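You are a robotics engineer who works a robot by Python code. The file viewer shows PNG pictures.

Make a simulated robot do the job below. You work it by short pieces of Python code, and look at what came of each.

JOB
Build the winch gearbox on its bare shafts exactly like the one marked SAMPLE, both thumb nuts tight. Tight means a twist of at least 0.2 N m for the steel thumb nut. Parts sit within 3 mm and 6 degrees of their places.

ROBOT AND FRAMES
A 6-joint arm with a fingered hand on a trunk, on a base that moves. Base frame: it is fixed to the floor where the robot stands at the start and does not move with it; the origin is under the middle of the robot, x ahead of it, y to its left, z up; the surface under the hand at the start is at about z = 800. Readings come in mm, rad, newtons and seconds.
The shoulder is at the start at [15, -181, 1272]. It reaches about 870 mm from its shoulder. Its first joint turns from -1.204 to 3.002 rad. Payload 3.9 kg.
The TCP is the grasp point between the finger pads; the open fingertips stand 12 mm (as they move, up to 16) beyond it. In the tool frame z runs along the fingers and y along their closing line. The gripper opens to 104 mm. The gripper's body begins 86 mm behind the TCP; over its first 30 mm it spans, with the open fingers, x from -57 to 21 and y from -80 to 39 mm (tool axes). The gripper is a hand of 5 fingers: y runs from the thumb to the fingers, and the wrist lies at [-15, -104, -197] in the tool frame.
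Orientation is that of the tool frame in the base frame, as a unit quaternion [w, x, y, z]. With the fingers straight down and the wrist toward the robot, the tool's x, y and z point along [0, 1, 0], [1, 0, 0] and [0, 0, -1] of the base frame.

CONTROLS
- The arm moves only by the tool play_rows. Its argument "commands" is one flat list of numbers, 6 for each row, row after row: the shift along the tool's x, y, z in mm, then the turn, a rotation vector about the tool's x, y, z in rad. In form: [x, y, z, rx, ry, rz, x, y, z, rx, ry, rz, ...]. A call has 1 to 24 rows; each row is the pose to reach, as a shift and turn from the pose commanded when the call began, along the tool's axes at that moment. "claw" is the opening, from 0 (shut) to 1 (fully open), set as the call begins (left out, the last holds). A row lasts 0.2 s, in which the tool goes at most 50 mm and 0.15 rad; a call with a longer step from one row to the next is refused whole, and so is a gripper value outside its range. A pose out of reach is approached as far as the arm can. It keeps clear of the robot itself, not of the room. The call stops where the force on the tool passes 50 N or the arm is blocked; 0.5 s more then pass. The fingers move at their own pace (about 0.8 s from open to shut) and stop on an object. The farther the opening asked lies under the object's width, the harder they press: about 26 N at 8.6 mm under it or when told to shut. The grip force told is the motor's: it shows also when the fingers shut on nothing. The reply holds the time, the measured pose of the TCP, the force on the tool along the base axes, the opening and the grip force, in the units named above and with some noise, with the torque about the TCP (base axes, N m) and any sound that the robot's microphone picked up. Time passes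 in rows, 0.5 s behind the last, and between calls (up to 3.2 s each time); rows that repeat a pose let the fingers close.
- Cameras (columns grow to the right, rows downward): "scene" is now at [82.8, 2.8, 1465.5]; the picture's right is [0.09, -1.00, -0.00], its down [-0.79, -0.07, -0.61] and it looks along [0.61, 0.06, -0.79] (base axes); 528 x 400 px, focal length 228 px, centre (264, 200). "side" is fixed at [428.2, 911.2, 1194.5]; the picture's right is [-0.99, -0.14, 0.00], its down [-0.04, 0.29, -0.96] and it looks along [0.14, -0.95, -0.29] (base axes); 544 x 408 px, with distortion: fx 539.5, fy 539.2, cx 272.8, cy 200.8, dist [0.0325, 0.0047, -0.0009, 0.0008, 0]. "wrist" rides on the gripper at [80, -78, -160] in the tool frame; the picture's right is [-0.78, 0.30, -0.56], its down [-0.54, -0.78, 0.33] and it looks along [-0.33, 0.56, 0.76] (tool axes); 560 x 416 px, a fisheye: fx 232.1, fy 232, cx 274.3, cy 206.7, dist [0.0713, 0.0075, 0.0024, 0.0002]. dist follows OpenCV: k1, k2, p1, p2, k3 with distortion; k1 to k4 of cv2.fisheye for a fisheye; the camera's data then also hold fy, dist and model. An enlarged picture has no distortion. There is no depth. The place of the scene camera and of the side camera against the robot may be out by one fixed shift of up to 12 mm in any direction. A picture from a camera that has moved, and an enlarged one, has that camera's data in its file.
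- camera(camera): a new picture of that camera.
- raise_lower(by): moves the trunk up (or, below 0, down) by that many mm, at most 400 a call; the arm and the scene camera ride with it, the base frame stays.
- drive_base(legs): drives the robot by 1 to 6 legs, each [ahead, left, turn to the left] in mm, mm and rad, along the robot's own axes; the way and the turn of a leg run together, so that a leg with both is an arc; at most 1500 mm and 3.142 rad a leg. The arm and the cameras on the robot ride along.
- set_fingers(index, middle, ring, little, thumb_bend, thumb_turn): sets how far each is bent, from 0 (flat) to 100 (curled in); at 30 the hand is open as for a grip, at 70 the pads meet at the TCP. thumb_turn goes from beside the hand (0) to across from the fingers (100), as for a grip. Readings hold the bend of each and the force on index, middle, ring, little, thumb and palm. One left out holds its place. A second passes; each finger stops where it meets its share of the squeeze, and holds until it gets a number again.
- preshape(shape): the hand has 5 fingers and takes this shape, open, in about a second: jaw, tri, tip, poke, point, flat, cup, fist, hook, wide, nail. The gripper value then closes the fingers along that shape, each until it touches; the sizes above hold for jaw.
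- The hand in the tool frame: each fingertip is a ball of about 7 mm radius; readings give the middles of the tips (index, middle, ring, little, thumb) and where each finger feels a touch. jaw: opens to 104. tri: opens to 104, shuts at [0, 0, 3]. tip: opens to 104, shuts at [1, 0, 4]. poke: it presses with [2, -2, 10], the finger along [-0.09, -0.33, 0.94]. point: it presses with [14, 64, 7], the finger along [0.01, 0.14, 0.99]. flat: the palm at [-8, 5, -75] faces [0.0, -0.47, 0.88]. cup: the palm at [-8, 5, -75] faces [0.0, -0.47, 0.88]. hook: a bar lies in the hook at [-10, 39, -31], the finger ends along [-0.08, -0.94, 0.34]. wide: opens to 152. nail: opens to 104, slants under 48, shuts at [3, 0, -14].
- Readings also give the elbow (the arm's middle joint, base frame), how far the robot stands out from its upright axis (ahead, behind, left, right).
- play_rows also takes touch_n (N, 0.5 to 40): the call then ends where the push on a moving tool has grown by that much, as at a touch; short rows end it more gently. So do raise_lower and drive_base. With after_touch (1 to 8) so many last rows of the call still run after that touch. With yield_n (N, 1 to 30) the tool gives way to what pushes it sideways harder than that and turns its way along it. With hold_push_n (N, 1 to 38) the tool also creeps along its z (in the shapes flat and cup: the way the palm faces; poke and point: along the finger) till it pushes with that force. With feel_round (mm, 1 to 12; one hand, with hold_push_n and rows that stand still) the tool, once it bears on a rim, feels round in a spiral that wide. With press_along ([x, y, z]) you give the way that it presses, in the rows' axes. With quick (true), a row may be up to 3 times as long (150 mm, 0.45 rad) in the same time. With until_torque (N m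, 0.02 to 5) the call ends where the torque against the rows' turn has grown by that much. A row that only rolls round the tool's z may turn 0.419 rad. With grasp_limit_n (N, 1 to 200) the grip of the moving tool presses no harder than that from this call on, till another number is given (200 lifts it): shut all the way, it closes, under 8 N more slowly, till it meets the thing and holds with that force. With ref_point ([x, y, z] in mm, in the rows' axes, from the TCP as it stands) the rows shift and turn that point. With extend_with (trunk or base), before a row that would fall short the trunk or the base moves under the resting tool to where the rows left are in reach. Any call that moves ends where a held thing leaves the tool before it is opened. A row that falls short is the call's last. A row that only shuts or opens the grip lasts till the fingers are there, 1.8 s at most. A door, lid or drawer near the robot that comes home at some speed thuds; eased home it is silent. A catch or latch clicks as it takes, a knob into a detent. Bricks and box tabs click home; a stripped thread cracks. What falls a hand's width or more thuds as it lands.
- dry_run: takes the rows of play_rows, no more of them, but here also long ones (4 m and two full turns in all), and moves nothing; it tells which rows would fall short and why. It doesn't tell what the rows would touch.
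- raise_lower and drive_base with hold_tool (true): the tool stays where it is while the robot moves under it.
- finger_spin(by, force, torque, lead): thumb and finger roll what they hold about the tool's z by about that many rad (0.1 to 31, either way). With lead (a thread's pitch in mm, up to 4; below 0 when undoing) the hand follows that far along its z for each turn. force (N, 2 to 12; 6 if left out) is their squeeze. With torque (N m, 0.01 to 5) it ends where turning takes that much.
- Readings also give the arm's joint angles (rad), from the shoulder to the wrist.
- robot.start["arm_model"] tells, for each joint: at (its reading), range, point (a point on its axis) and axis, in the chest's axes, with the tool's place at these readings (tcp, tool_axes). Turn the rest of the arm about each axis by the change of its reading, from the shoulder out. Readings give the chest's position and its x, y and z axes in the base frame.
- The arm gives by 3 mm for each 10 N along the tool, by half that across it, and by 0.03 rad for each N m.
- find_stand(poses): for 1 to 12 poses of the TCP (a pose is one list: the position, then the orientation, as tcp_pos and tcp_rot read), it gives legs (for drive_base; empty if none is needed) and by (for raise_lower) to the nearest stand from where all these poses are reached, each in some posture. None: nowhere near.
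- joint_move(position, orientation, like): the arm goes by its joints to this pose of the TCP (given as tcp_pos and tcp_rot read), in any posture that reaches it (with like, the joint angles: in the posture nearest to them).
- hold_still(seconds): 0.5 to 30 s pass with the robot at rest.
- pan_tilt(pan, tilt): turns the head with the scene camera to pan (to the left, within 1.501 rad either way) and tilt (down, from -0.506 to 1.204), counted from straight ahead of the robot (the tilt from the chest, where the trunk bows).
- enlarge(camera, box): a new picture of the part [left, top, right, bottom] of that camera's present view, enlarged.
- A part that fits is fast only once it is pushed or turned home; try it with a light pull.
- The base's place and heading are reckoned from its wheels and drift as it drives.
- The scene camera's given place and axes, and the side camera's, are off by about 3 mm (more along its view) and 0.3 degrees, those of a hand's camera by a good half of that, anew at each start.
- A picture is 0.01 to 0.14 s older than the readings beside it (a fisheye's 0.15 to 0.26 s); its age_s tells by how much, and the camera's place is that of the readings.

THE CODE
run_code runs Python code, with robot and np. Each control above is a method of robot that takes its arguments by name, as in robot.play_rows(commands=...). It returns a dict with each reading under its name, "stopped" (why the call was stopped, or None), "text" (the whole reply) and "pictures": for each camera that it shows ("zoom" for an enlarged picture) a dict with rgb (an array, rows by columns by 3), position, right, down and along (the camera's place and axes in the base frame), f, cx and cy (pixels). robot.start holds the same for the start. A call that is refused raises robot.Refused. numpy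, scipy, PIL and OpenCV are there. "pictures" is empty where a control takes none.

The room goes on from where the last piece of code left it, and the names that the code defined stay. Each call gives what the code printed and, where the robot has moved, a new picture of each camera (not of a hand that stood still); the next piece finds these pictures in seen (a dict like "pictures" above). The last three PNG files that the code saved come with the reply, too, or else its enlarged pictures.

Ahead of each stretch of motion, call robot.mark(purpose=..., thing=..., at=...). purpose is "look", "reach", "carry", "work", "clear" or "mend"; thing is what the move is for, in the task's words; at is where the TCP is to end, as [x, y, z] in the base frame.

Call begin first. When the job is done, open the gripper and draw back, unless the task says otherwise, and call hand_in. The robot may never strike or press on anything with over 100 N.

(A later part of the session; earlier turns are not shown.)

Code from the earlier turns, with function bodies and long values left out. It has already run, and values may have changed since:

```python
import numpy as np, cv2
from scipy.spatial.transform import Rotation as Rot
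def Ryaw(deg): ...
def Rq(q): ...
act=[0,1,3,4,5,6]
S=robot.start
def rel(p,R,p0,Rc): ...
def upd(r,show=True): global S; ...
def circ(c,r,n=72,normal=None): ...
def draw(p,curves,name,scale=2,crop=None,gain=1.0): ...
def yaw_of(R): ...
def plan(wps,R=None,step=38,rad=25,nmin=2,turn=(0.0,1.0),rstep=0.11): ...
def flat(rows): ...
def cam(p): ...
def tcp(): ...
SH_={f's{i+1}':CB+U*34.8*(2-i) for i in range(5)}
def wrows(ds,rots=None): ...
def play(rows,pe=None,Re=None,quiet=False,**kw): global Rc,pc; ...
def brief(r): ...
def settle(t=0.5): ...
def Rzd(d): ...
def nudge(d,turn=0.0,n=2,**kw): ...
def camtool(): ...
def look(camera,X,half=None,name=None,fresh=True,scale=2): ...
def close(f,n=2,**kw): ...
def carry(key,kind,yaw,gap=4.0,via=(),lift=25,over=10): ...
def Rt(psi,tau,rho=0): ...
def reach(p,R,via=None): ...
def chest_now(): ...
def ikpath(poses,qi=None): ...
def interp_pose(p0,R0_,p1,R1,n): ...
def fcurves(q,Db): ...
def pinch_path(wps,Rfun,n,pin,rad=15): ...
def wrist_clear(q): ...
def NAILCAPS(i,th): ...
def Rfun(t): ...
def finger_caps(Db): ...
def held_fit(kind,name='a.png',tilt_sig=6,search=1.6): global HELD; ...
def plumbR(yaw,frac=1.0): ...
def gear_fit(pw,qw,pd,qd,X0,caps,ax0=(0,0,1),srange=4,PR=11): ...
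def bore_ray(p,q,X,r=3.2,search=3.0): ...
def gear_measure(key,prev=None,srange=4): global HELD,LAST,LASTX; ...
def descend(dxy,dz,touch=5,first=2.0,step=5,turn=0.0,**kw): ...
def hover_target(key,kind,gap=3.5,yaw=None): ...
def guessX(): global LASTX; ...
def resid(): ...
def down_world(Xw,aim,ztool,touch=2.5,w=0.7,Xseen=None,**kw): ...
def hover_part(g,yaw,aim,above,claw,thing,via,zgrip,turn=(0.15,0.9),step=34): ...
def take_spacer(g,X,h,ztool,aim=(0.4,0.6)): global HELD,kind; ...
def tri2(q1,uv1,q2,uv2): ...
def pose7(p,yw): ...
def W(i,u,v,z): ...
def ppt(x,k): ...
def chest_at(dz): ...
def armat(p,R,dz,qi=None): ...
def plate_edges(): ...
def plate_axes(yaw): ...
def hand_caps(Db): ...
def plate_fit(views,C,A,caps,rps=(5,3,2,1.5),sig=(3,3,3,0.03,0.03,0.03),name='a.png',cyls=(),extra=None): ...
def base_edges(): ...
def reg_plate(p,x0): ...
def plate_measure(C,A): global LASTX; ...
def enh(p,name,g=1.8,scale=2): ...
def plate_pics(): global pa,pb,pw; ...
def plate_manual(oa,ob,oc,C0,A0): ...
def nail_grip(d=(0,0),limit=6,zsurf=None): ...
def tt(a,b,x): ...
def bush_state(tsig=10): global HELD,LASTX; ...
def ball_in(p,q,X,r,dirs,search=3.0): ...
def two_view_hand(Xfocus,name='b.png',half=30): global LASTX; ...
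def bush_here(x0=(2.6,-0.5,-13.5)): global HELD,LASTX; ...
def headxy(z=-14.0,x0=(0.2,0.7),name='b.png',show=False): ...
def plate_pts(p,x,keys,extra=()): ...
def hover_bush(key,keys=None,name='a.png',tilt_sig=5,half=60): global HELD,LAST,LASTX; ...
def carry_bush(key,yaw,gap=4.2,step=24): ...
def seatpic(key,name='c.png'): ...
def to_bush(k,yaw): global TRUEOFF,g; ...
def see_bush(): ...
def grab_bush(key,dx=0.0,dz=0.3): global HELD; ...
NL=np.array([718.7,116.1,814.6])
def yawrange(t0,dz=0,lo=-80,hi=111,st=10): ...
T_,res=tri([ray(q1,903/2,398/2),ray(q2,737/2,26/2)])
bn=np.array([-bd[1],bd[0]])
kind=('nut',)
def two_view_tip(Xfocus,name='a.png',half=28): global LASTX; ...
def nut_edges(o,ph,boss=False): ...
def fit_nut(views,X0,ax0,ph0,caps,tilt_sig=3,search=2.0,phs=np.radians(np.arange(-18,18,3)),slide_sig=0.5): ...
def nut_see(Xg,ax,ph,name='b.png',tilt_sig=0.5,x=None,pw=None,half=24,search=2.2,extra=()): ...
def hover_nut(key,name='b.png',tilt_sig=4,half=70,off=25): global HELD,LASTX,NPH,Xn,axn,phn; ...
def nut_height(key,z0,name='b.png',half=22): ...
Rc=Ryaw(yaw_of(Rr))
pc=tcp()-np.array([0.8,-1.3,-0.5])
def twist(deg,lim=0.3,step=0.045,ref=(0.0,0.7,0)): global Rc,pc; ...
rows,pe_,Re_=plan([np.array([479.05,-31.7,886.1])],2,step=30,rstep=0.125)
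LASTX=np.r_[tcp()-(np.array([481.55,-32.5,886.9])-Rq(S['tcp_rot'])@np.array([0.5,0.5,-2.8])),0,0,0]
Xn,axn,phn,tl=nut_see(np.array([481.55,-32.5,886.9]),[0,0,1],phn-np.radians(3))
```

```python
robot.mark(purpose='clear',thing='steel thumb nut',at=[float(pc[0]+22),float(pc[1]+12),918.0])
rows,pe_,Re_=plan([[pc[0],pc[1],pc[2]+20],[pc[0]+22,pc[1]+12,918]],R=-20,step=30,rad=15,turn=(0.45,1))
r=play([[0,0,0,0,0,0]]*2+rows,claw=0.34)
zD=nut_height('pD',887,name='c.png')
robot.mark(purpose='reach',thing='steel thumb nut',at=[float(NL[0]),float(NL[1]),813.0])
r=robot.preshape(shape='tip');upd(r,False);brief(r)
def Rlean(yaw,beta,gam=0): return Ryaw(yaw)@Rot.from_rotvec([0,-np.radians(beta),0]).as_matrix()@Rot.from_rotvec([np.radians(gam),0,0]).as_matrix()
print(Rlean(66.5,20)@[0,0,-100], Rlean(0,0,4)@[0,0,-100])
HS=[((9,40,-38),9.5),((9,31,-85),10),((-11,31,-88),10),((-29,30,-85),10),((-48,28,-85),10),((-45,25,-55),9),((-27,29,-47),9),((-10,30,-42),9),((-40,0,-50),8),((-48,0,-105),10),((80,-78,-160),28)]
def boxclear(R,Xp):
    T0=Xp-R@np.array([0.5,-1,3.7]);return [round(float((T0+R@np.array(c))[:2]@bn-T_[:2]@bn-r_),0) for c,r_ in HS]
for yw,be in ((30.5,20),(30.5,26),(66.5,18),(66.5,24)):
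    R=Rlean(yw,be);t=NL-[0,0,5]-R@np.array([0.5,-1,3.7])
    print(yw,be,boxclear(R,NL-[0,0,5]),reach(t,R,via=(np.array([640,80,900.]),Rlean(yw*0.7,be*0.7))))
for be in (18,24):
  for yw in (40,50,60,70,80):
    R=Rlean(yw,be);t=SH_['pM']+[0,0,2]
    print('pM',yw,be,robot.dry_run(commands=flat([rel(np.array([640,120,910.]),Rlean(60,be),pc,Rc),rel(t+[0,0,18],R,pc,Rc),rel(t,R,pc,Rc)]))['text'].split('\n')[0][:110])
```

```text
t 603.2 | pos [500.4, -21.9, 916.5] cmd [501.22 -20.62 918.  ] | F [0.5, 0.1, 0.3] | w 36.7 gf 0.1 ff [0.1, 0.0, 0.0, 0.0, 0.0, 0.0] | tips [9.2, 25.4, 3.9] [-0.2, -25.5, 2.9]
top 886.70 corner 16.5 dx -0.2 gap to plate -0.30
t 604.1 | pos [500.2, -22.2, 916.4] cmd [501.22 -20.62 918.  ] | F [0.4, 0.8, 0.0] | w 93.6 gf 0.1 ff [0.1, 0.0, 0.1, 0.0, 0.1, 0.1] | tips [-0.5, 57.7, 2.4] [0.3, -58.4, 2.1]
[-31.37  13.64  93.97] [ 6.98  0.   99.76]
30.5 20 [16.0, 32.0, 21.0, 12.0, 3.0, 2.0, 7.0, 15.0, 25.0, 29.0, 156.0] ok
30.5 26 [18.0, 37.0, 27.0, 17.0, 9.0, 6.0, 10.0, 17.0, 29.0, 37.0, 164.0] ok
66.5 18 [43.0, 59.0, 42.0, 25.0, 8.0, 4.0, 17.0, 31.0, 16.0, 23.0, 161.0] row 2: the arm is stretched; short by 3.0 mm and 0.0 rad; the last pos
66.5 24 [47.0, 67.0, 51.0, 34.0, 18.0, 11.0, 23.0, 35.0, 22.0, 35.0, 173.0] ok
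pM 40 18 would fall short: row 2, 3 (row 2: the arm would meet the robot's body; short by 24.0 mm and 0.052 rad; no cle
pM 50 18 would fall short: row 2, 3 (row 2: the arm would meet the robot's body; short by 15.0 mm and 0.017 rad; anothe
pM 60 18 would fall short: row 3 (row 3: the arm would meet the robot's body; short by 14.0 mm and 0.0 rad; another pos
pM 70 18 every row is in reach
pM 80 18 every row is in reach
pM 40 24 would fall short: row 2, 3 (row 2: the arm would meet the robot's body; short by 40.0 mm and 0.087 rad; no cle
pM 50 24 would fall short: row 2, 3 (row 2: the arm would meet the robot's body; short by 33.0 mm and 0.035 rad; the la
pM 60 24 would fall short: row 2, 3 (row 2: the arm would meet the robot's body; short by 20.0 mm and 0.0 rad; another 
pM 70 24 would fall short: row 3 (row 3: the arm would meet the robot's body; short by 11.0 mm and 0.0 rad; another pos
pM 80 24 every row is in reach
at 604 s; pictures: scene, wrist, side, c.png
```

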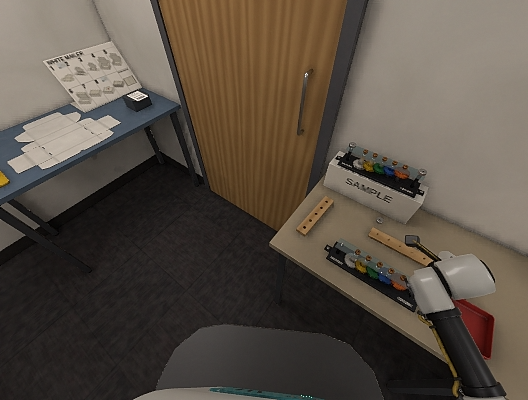

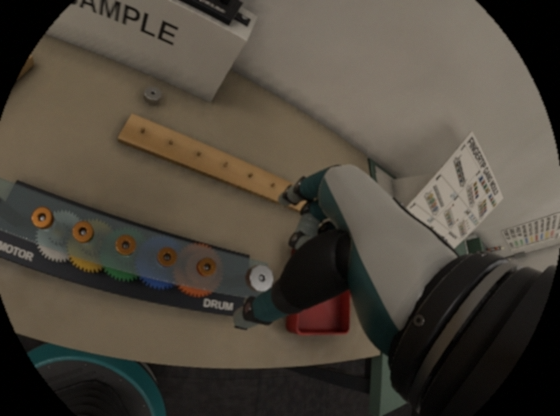

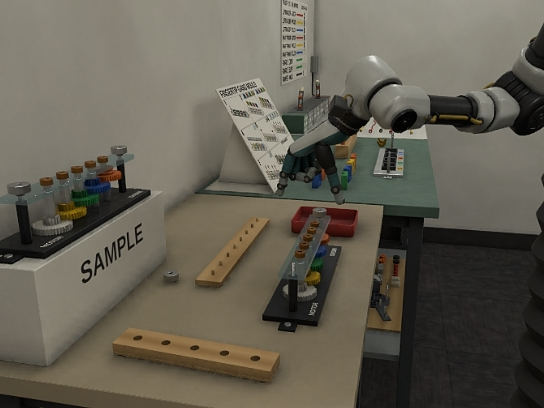

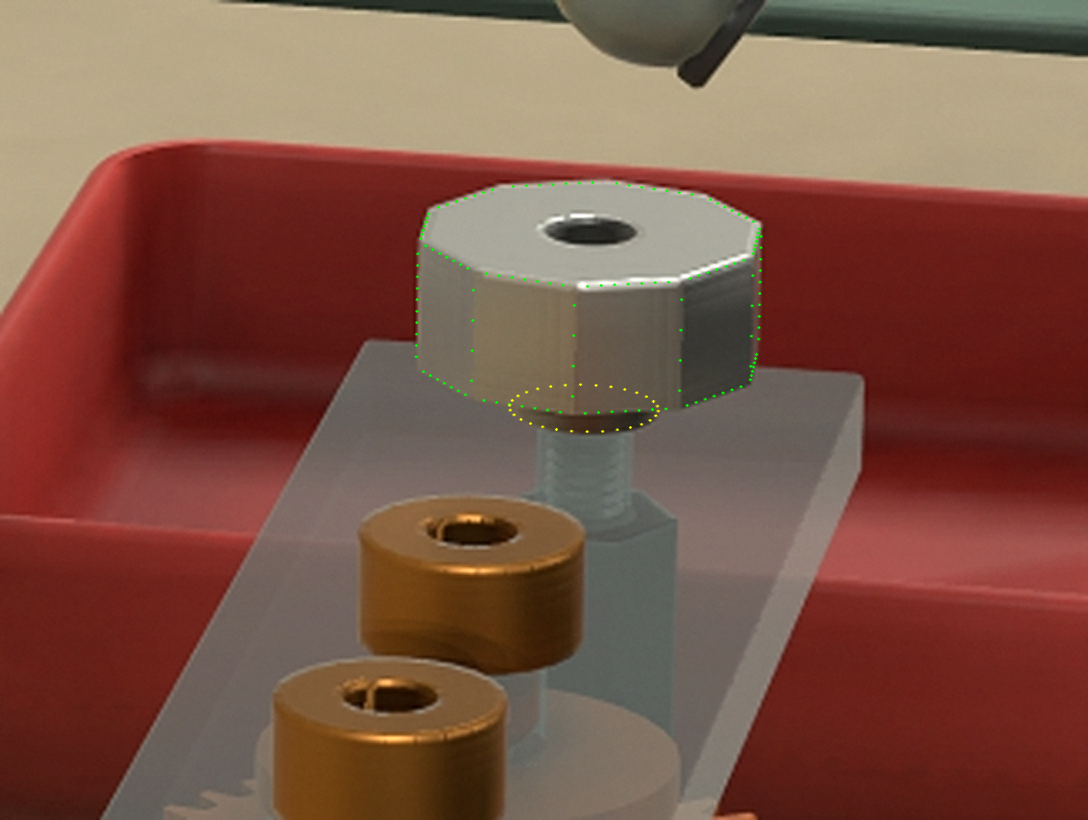

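```python
RL=Rlean(66.5,24);PINCH=np.array([0.4,-1.0,3.8]);TRUEOFF=np.array([1.6,0.3,-0.6])
tg=NL-[0,0,4.0]-RL@PINCH-TRUEOFF;print(tg)
t=tg+[-5,0,21]
rows,pe_,Re_=plan([[590,40,915],[t[0]-25,t[1]-8,868],t+[0,0,10],t],RL,step=34,rad=24,turn=(0.03,0.8));print(len(rows))
d=robot.dry_run(commands=flat(rows+[rel(tg,RL,pc,Rc)]) if len(rows)<24 else flat(rows));print(d['text'])
P=[(pc+Rc@np.array(r_[:3]),Rc@Rot.from_rotvec(r_[3:]).as_matrix()) for r_ in rows]
for (p_,R_),(q,ok) in zip(P,ikpath(P)):
    cc=p_+R_@np.array([80,-78,-160]);print(np.round(p_),min(boxclear(R_,p_+R_@np.array([0.5,-1,3.7]))),'cam',np.round(cc),wrist_clear(q),np.round(q[act],2))
```

```text
[716.42 117.19 814.83]
19
every row is in reach
fingertips at the last pose, as now bent (base frame): [[741.0, 167.0, 810.0], [707.0, 115.0, 856.0], [715.0, 108.0, 872.0], [722.0, 104.0, 883.0], [694.0, 60.0, 810.0]]
[505. -18. 918.] 194.0 cam [ 459.   84. 1078.] 198.8 [-0.25  0.56  2.   -0.01 -1.35  1.05]
[514. -12. 918.] 187.0 cam [ 462.   90. 1076.] 194.5 [-0.22  0.53  1.98 -0.02 -1.33  0.98]
[528.  -3. 917.] 175.0 cam [ 462.   97. 1071.] 188.7 [-0.18  0.51  1.95 -0.02 -1.28  0.84]
[542.   7. 917.] 164.0 cam [ 462.  103. 1066.] 183.8 [-0.14  0.49  1.91  0.   -1.22  0.7 ]
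[555.  16. 916.] 153.0 cam [ 463.  108. 1062.] 179.9 [-0.1   0.48  1.87  0.03 -1.17  0.56]
[569.  26. 916.] 143.0 cam [ 464.  110. 1057.] 177.0 [-0.06  0.46  1.84  0.07 -1.13  0.41]
[583.  35. 914.] 131.0 cam [ 467.  112. 1051.] 173.9 [-0.02  0.45  1.79  0.11 -1.09  0.26]
[597.  45. 911.] 117.0 cam [ 470.  111. 1043.] 170.3 [ 0.02  0.44  1.74  0.17 -1.04  0.1 ]
[610.  54. 905.] 105.0 cam [ 474.  109. 1034.] 166.5 [ 0.06  0.43  1.69  0.23 -1.01 -0.07]
[623.  63. 899.] 93.0 cam [ 479.  106. 1024.] 163.6 [ 0.11  0.42  1.63  0.3  -0.98 -0.24]
[635.  73. 893.] 82.0 cam [ 486.  102. 1014.] 160.8 [ 0.16  0.41  1.56  0.37 -0.96 -0.42]
[648.  82. 887.] 72.0 cam [ 494.   98. 1005.] 158.1 [ 0.22  0.4   1.49  0.45 -0.95 -0.61]
[661.  91. 880.] 62.0 cam [504.  92. 997.] 156.5 [ 0.28  0.39  1.4   0.53 -0.95 -0.79]
[674. 100. 874.] 53.0 cam [516.  87. 988.] 155.9 [ 0.35  0.38  1.31  0.6  -0.95 -0.99]
[687. 108. 866.] 42.0 cam [529.  91. 980.] 153.3 [ 0.41  0.36  1.2   0.62 -0.93 -1.07]
[699. 113. 857.] 30.0 cam [541.  97. 970.] 150.2 [ 0.48  0.34  1.08  0.62 -0.89 -1.12]
[708. 116. 846.] 21.0 cam [550. 100. 960.] 147.0 [ 0.53  0.32  0.97  0.64 -0.85 -1.18]
[711. 117. 839.] 18.0 cam [553. 101. 952.] 144.0 [ 0.56  0.32  0.9   0.65 -0.82 -1.21]
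[711. 117. 836.] 18.0 cam [554. 101. 949.] 142.6 [ 0.56  0.31  0.89  0.65 -0.81 -1.22]
at 604 s; pictures: scene, wrist, side
```

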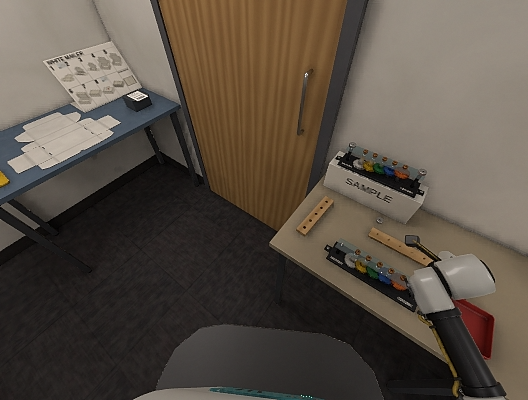

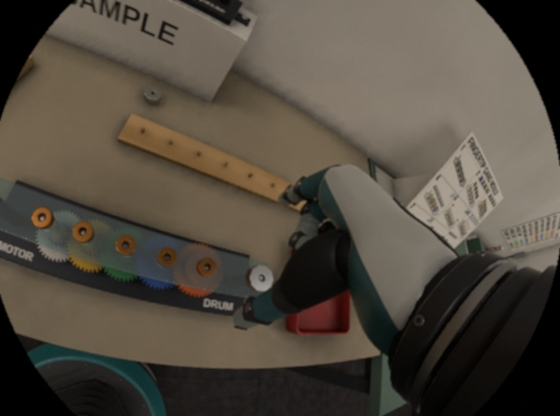

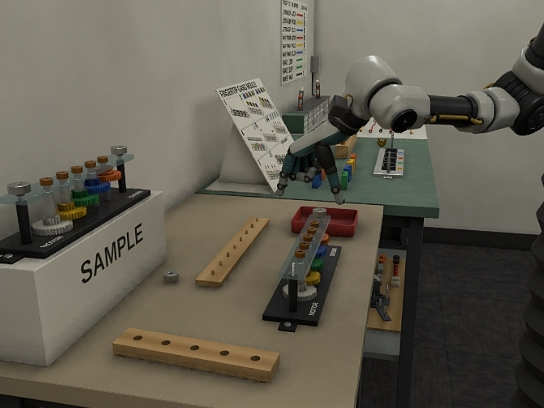

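```python
r=play(rows,claw=0.365);settle();guessX();print(LASTX,S['fingertips'])
two_view_tip(tcp()-[0,0,8])
Xn,axn,phn,tl=nut_see(NL.copy(),[0,0,1],np.radians(12.5))
ph=look('side',tcp()+[10,0,45],half=60);q=cam(ph);R=Rq(S['tcp_rot']);T0=tcp()-LASTX[:3]
def ballc(c,r_):
    d=c-q['position'];d/=np.linalg.norm(d);return circ(c,r_,30,d)
draw(q,[ballc(T0+R@np.array(c),r_) for c,r_ in HS[:-1]],'c.png',gain=1.3)
```

```text
t 609.2 | pos [712.8, 114.3, 833.4] cmd [711.42 117.19 835.83] | F [0.1, 0.5, 1.1] | w 38.2 gf 0.1 ff [0.0, 0.0, 0.0, 0.0, 0.0, 0.0] | tips [-0.1, 26.3, 3.5] [0.3, -27.2, 2.4]
[ 0.18 -2.89 -1.73  0.    0.    0.  ] [[-0.1, 26.3, 3.5], [-8.7, -3.6, -47.0], [-25.3, -6.8, -55.7], [-37.1, -7.9, -61.9], [0.3, -27.2, 2.4]]
balls in tool [array([-1.19, 24.25,  2.19]), array([ -1.33, -28.72,   3.48])] true-cmd [ 0.94 -0.05 -1.47] res 1.35
nut [718.39 116.2  814.66] slide [0.46 0.04 0.56] tilt [-1.23  0.74] corner 10.9 in tool [ 1.88  1.92 20.06] inl ['0.54/141', '0.72/130']
at 610 s; pictures: scene, wrist, side, a.png, b.png, c.png
```

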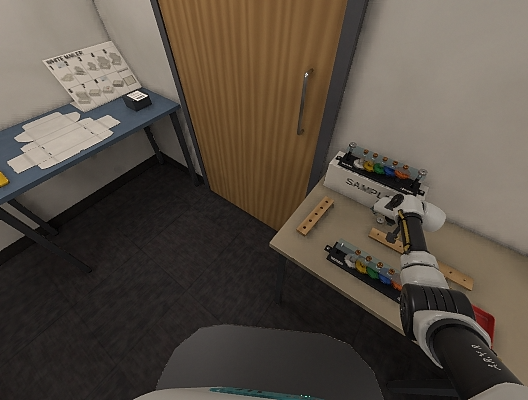

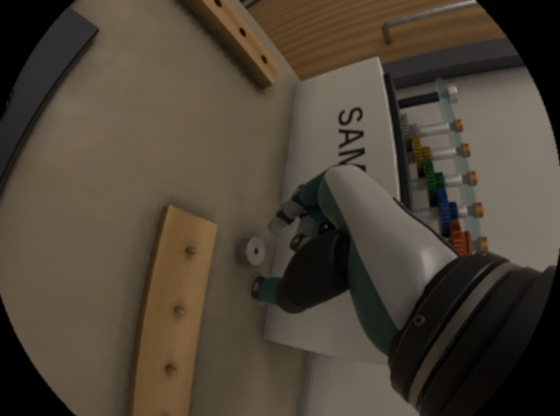

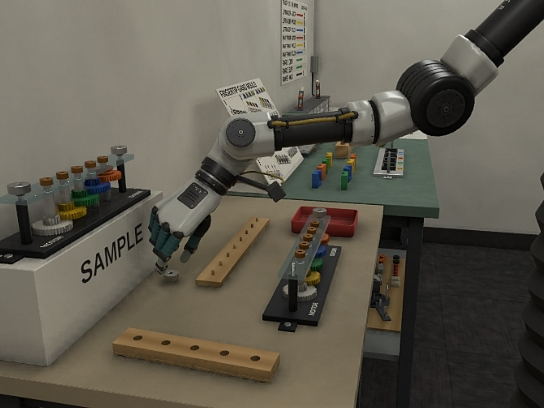

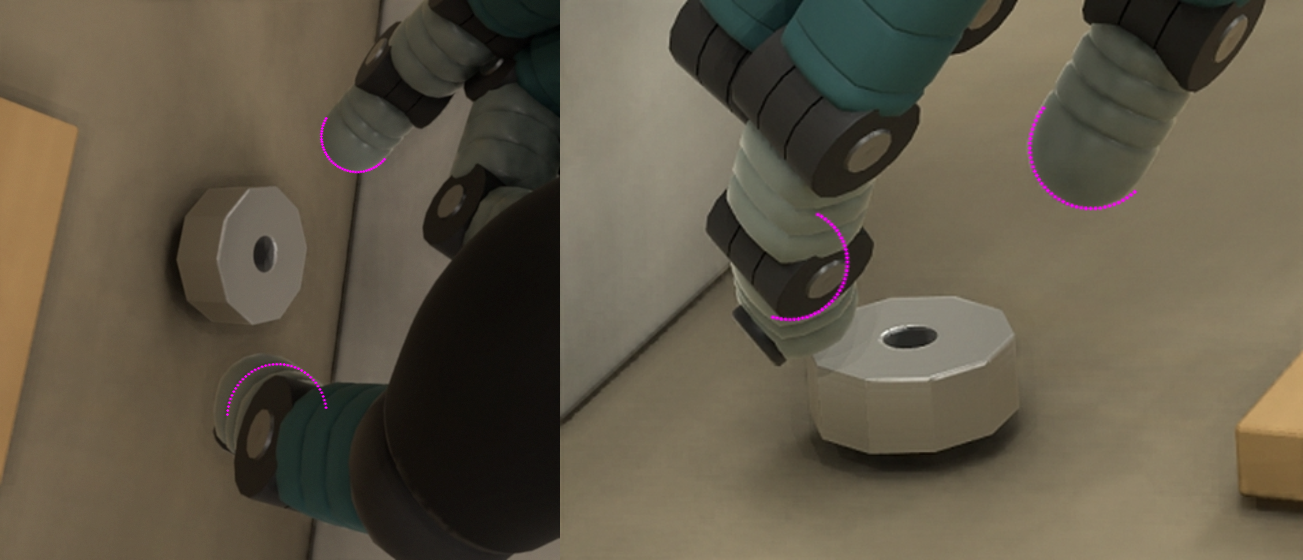

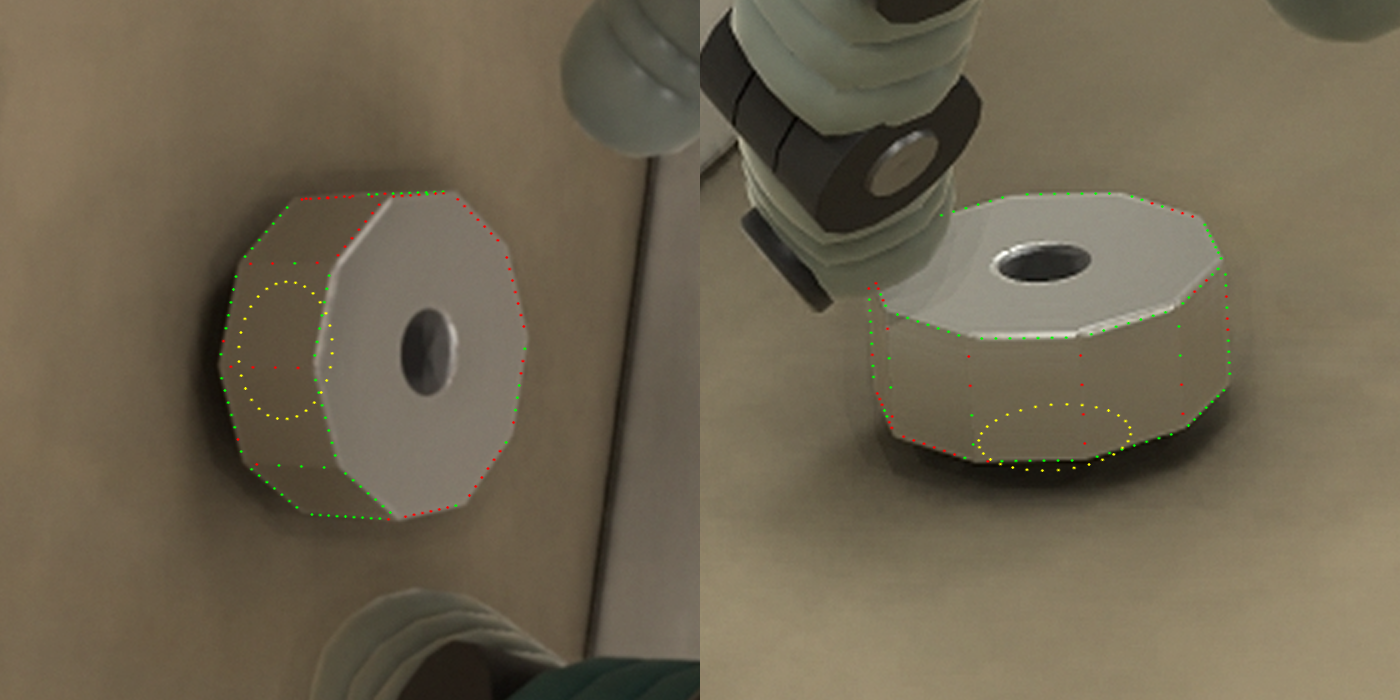

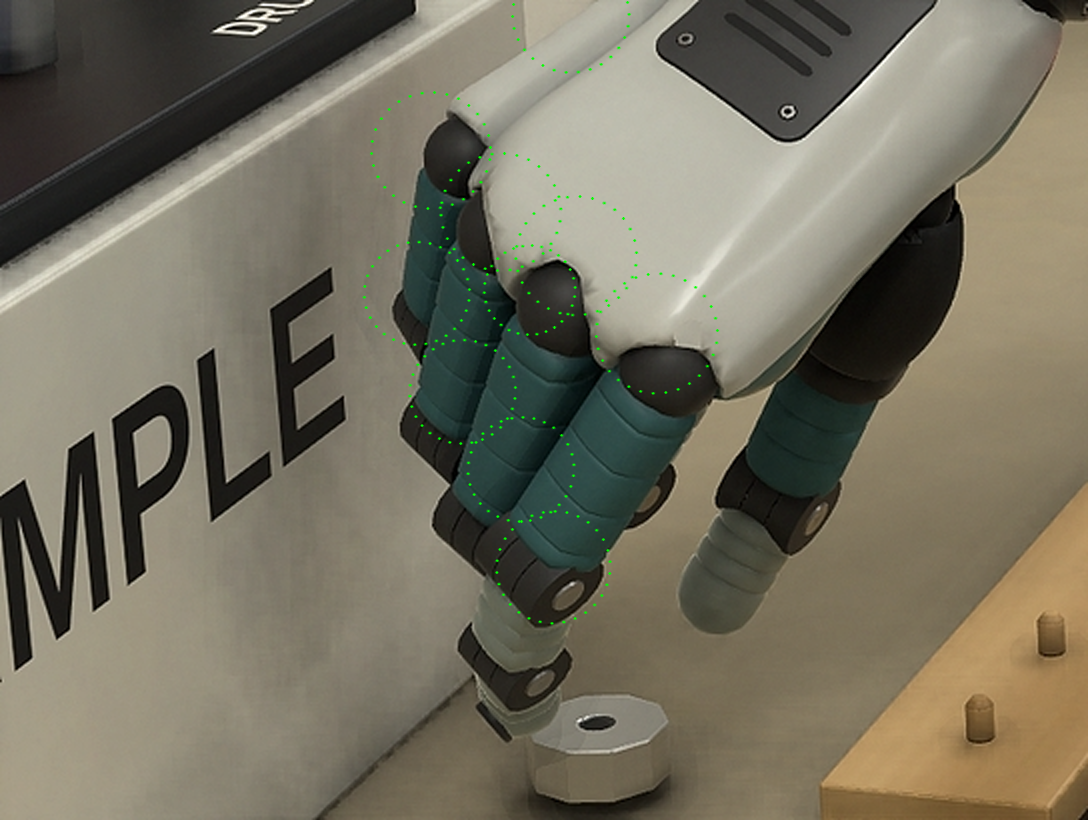

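```python
d=tg+[-0.3,0.1,0.2]-pc
r=play(wrows([[d[0]*0.6,d[1]*0.6,-1.5],[d[0],d[1],-4],[d[0],d[1],-8],[d[0],d[1],-12.5],[d[0],d[1],-16.5],[d[0],d[1],-19],d]),touch_n=2.5);settle();print(S['finger forces'],S['mean force'],S.get('touch'))
guessX()
Xn,axn,phn,tl=nut_see(np.array([718.4,116.2,814.6]),[0,0,1],phn);print('pinch point in tool',tl+4*(Rq(S['tcp_rot']).T@[0,0,-1.]))
p=look('side',tcp(),half=28);q=cam(p);R=Rq(S['tcp_rot']);T0=tcp()-LASTX[:3]
draw(q,[ballc(T0+R@np.array(c),r_) for c,r_ in (((0.1,25.5,4.7),6.7),((0.2,-27.5,3.0),7.9))],'c.png',gain=1.3)
```

```text
t 611.5 | pos [716.8, 115.7, 812.4] cmd [716.12 117.29 815.03] | F [0.0, -0.7, 1.4] | w 38.3 gf 0.2 ff [1.0, 0.0, 0.1, 0.0, 0.2, 0.0] | tips [-0.1, 26.3, 3.5] [0.3, -27.2, 2.4]
   > touch: [[3.2, 27.4, 11.8], -, -, -, -]
[1.7, 0.0, 0.0, 0.1, 1.0, 0.1] [0.4, 0.04, 1.9] [[3.4, 28.0, 12.1], None, None, None, [3.1, -29.7, 11.7]]
nut [717.76 117.68 815.39] slide [0.88 0.07 1.23] tilt [-1.07  0.41] corner 10.9 in tool [-1.59  0.52 -1.69] inl ['0.82/141', '0.50/131']
pinch point in tool [0.01 0.54 1.98]
at 612 s; pictures: scene, wrist, side, b.png, c.png
```

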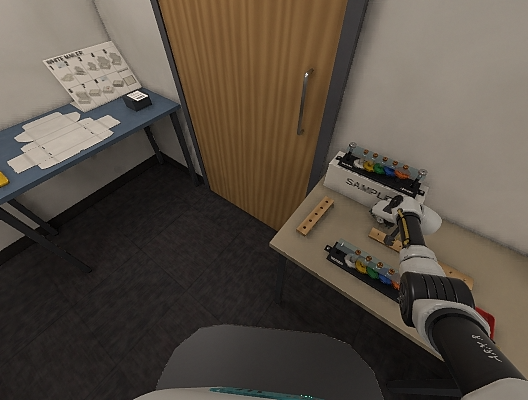

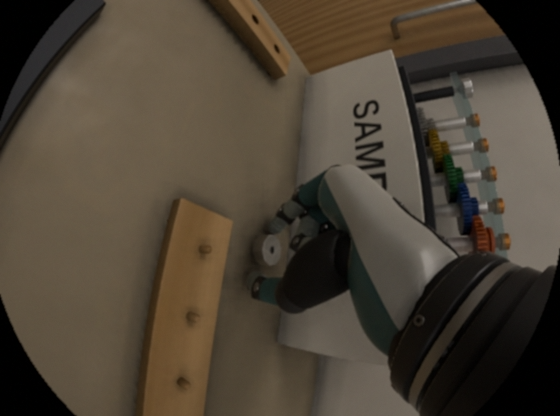

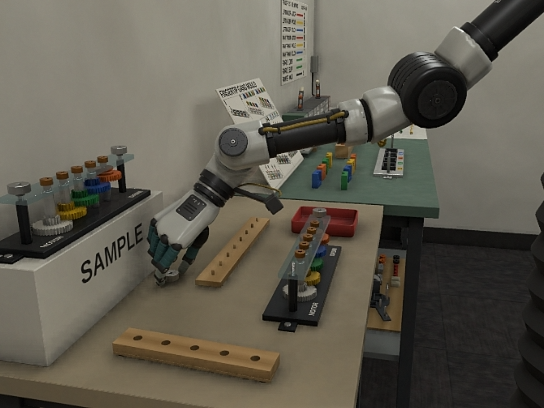

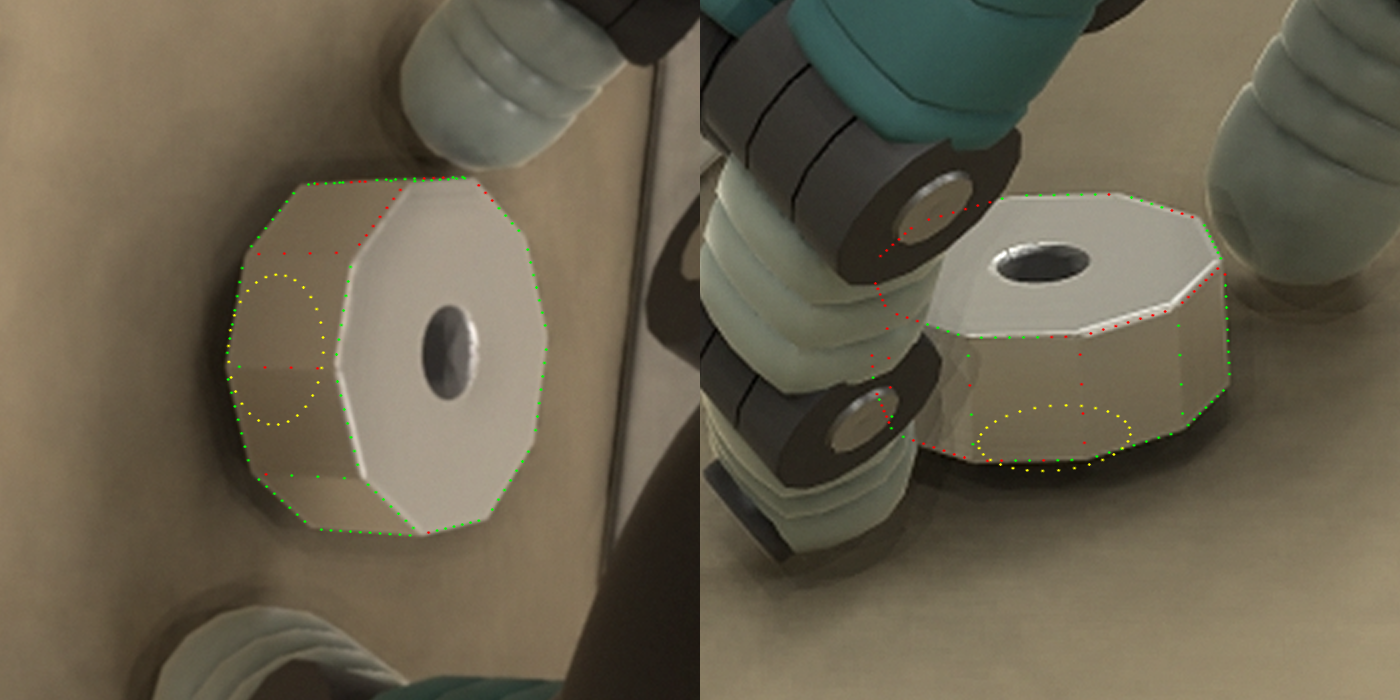

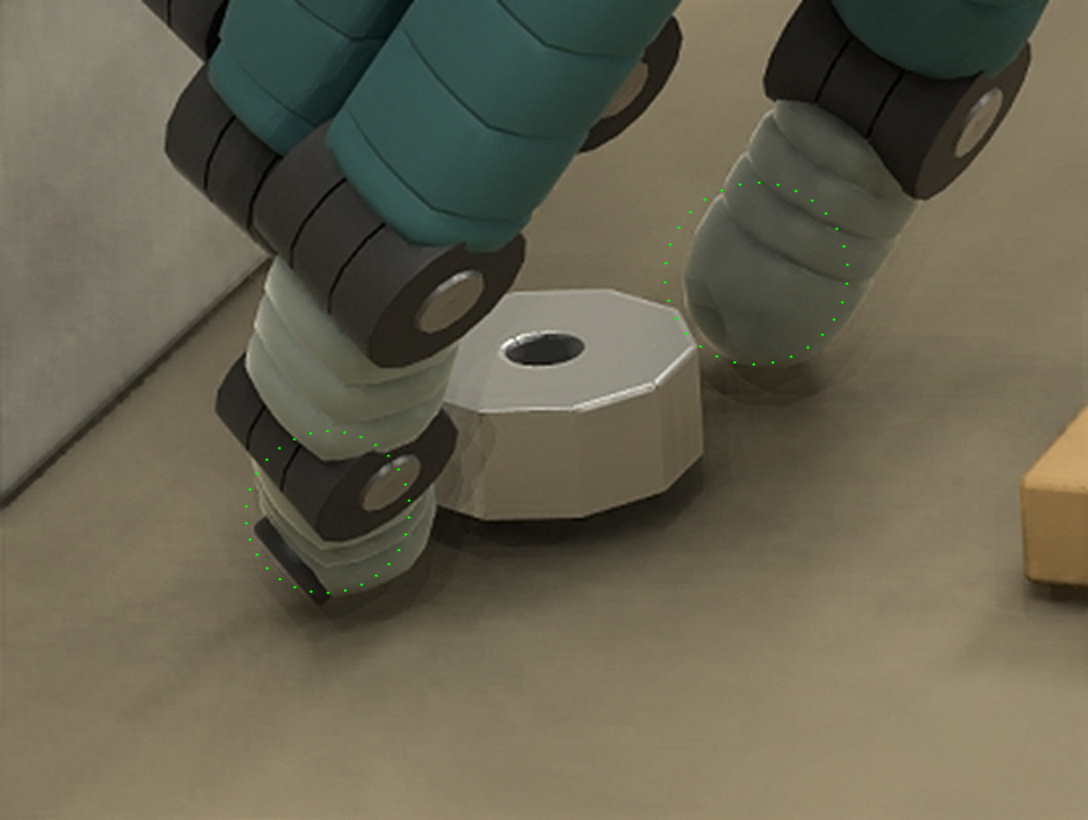

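```python
LASTX[:3]+=[1.6,0,1.0]
Xn,axn,phn,tl=nut_see(np.array([718.4,116.2,814.6]),[0,0,1],phn);print('pinch point in tool',tl+4*(Rq(S['tcp_rot']).T@[0,0,-1.]),tcp()-LASTX[:3])
T0=tcp()-LASTX[:3]
draw(q,[ballc(T0+R@np.array(c),r_) for c,r_ in (((0.1,25.5,4.7),6.7),((0.2,-27.5,3.0),7.9))],'c.png',gain=1.3)
```

```text
nut [717.69 117.83 815.44] slide [-0.14 -0.01 -0.2 ] tilt [-1.28  0.33] corner 11.1 in tool [-1.84  0.78 -1.17] inl ['0.75/141', '0.55/107']
pinch point in tool [-0.24  0.79  2.5 ] [716.12 117.59 813.43]
at 612 s; pictures: b.png, c.png
```

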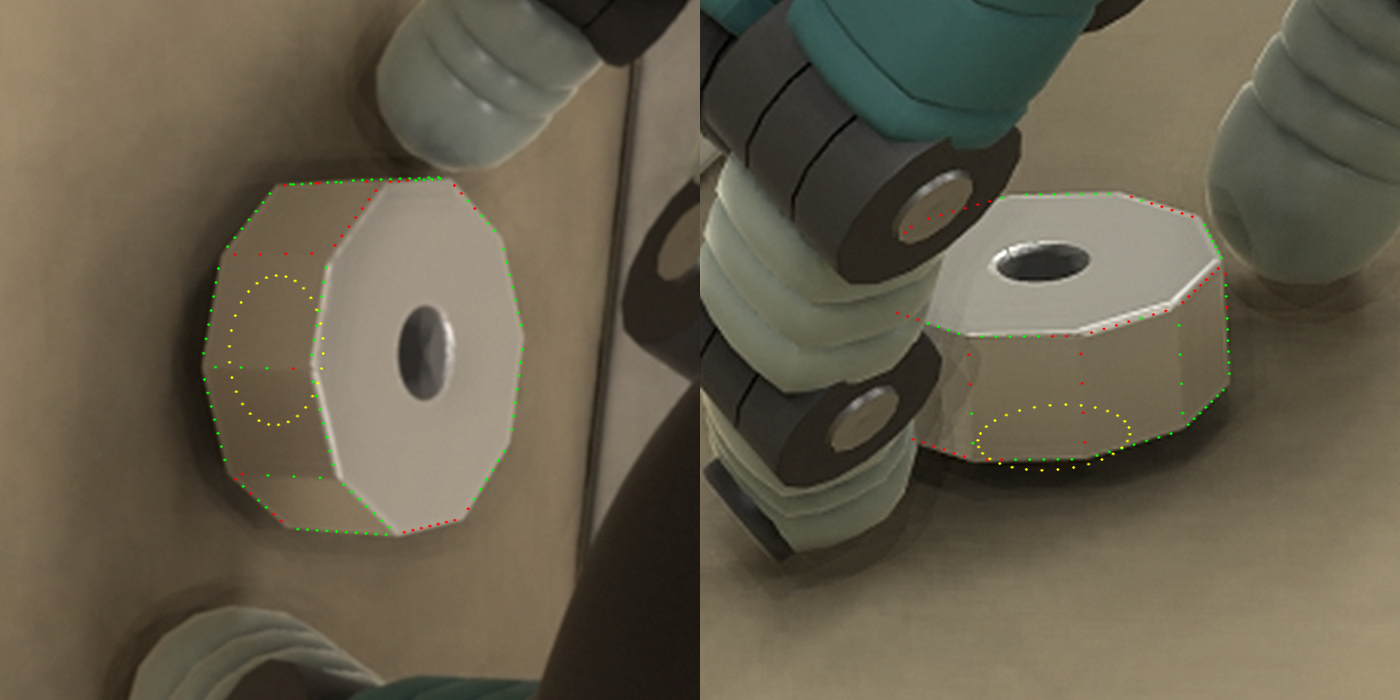

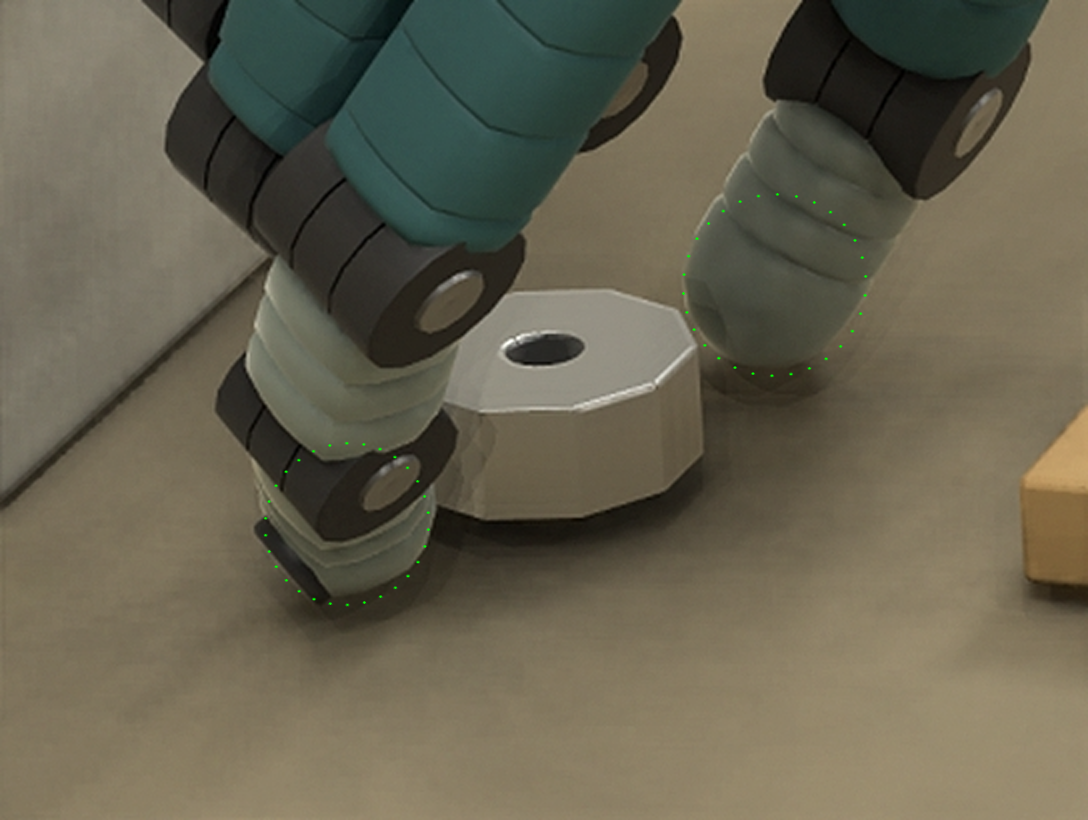

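```python
up=Rc.T@np.array([0,0,0.8])
r=play([list(up+[0,1.3,0])+[0,0,0]]*2,quiet=True)
r=play([[0,0,0,0,0,0]]*3,claw=0,grasp_limit_n=5);settle();print(S['finger forces'],S.get('touch'),S['width'])
Xn,axn,phn,tl=nut_see(np.array([718.2,116.8,814.9]),[0,0,1],phn,tilt_sig=3)
for yw in (80,86,92):
    R=Rlean(yw,24);t=SH_['pM']+[0,0,19]-R@tl
    rows,pe_,Re_=plan([[pc[0]-8,pc[1],850],[pc[0]-60,pc[1]+25,t[2]+8],[t[0]+50,t[1]-5,t[2]+10],t+[0,0,7],t],R,step=28,rad=28,turn=(0.2,0.9))
    print(yw,len(rows),robot.dry_run(commands=flat(rows+[rel(t-[0,0,14],R,pc,Rc)]))['text'].split('\n')[0])
```

```text
t 614.5 | pos [717.0, 116.4, 811.9] cmd [716.63 118.48 815.83] | F [-0.1, 1.2, 1.2] | w 20.1 gf 2.7 ff [4.2, 0.0, 0.0, 0.0, 3.1, 0.1] | tips [-0.4, 15.3, 4.2] [0.0, -20.8, 2.9]
   > mean force: [0.08, 0.14, 1.86]
   > touch: [[1.2, 12.7, 6.1], -, -, -, [-0.1, -15.1, 4.1]]
[5.0, 0.0, 0.1, 0.0, 3.3, 0.0] [[1.0, 13.8, 7.1], None, None, None, [-0.5, -14.3, 3.0]] 20.5
nut [716.88 115.81 815.39] slide [-0.66 -0.05 -0.92] tilt [-1.16  1.15] corner 11.4 in tool [-1.1  -2.47 -0.85] inl ['0.75/113', '0.74/87']
80 14 every row is in reach
86 14 every row is in reach
92 14 every row is in reach
at 615 s; pictures: scene, wrist, side, b.png
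```

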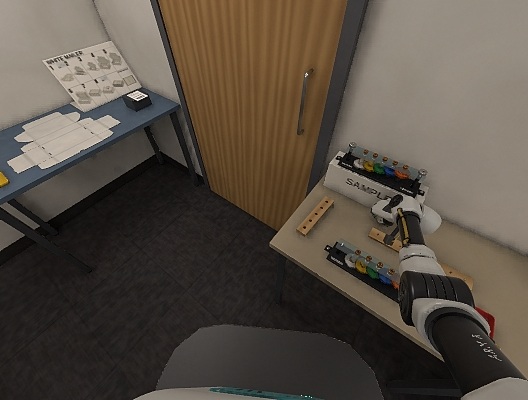

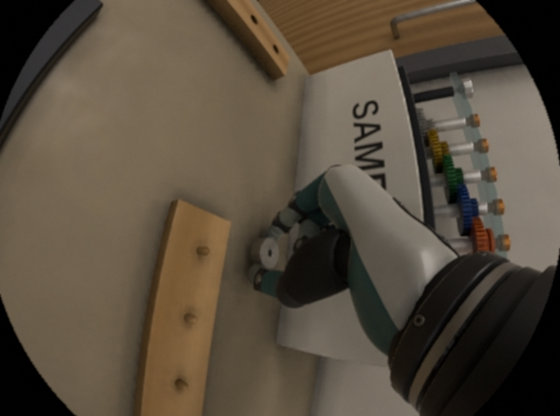

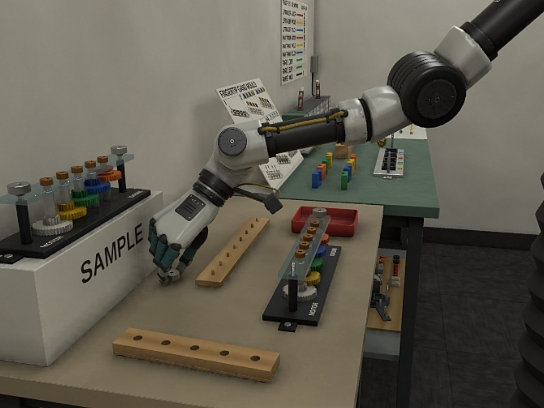

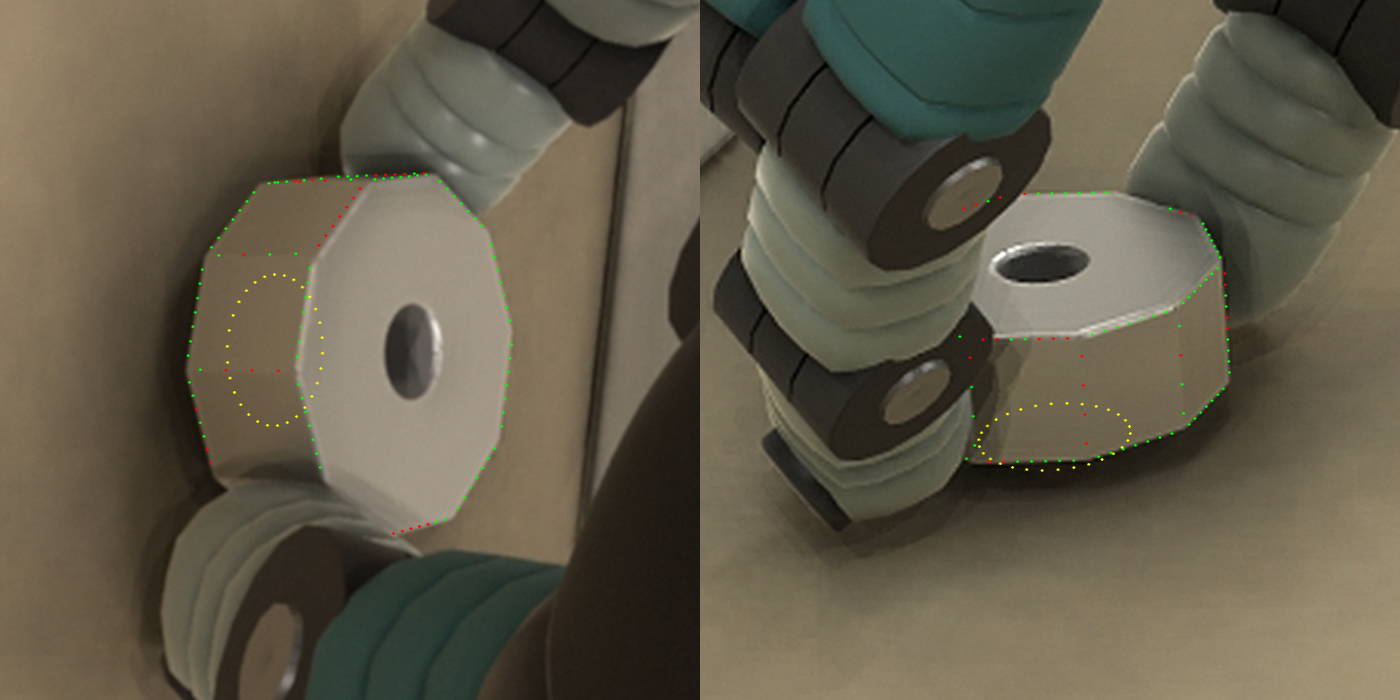

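```python
robot.mark(purpose='carry',thing='steel thumb nut',at=[float(SH_['pM'][0]),float(SH_['pM'][1]),891.0])
HELD=(np.array([-1.2,-2.2,-0.9]),RL.T@np.array([0,0,1.]));NPH=np.radians(11.3-66.5)
TRUEOFF=np.array([1.5,0.8,-1.0])
R=Rlean(82,24);t=hover_target('pM',kind,gap=6,yaw=R)
rows,pe_,Re_=plan([[pc[0]-6,pc[1],850],[pc[0]-60,pc[1]+25,t[2]+8],[t[0]+50,t[1]-5,t[2]+10],t+[0,0,7],t],R,step=24,rad=28,turn=(0.2,0.9))
dd=robot.dry_run(commands=flat(rows))['text'].split('\n')[0];print(len(rows),dd)
if 'every row' in dd:
    r=play(rows);settle();guessX();print(S['finger forces'],LASTX,S['width'],yaw_of(Rc))
    pw=look('wrist',SH_['pM']+[0,-20,5],half=70,name='a.png');pd=look('side',SH_['pM']+[0,0,8],half=30,name='b.png');ps_=look('scene',SH_['pM']+[0,0,8],half=25,name='c.png')
```

```text
16 every row is in reach
t 619.5 | pos [504.0, 207.5, 904.0] cmd [502.48 210.2  904.79] | F [-0.5, 0.4, 0.9] | w 20.5 gf 2.4 ff [3.0, 0.0, 0.0, 0.0, 3.0, 0.0] | tips [-0.2, 17.2, 4.0] [0.0, -20.8, 2.9]
   > touch: [[0.7, 11.2, 3.5], -, -, -, [-0.1, -14.7, 3.5]]
[2.9, 0.1, 0.1, 0.1, 3.0, 0.0] [ 0.02 -3.5  -0.19  0.    0.    0.  ] 20.5 82.0
at 620 s; pictures: scene, wrist, side, a.png, b.png, c.png
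```

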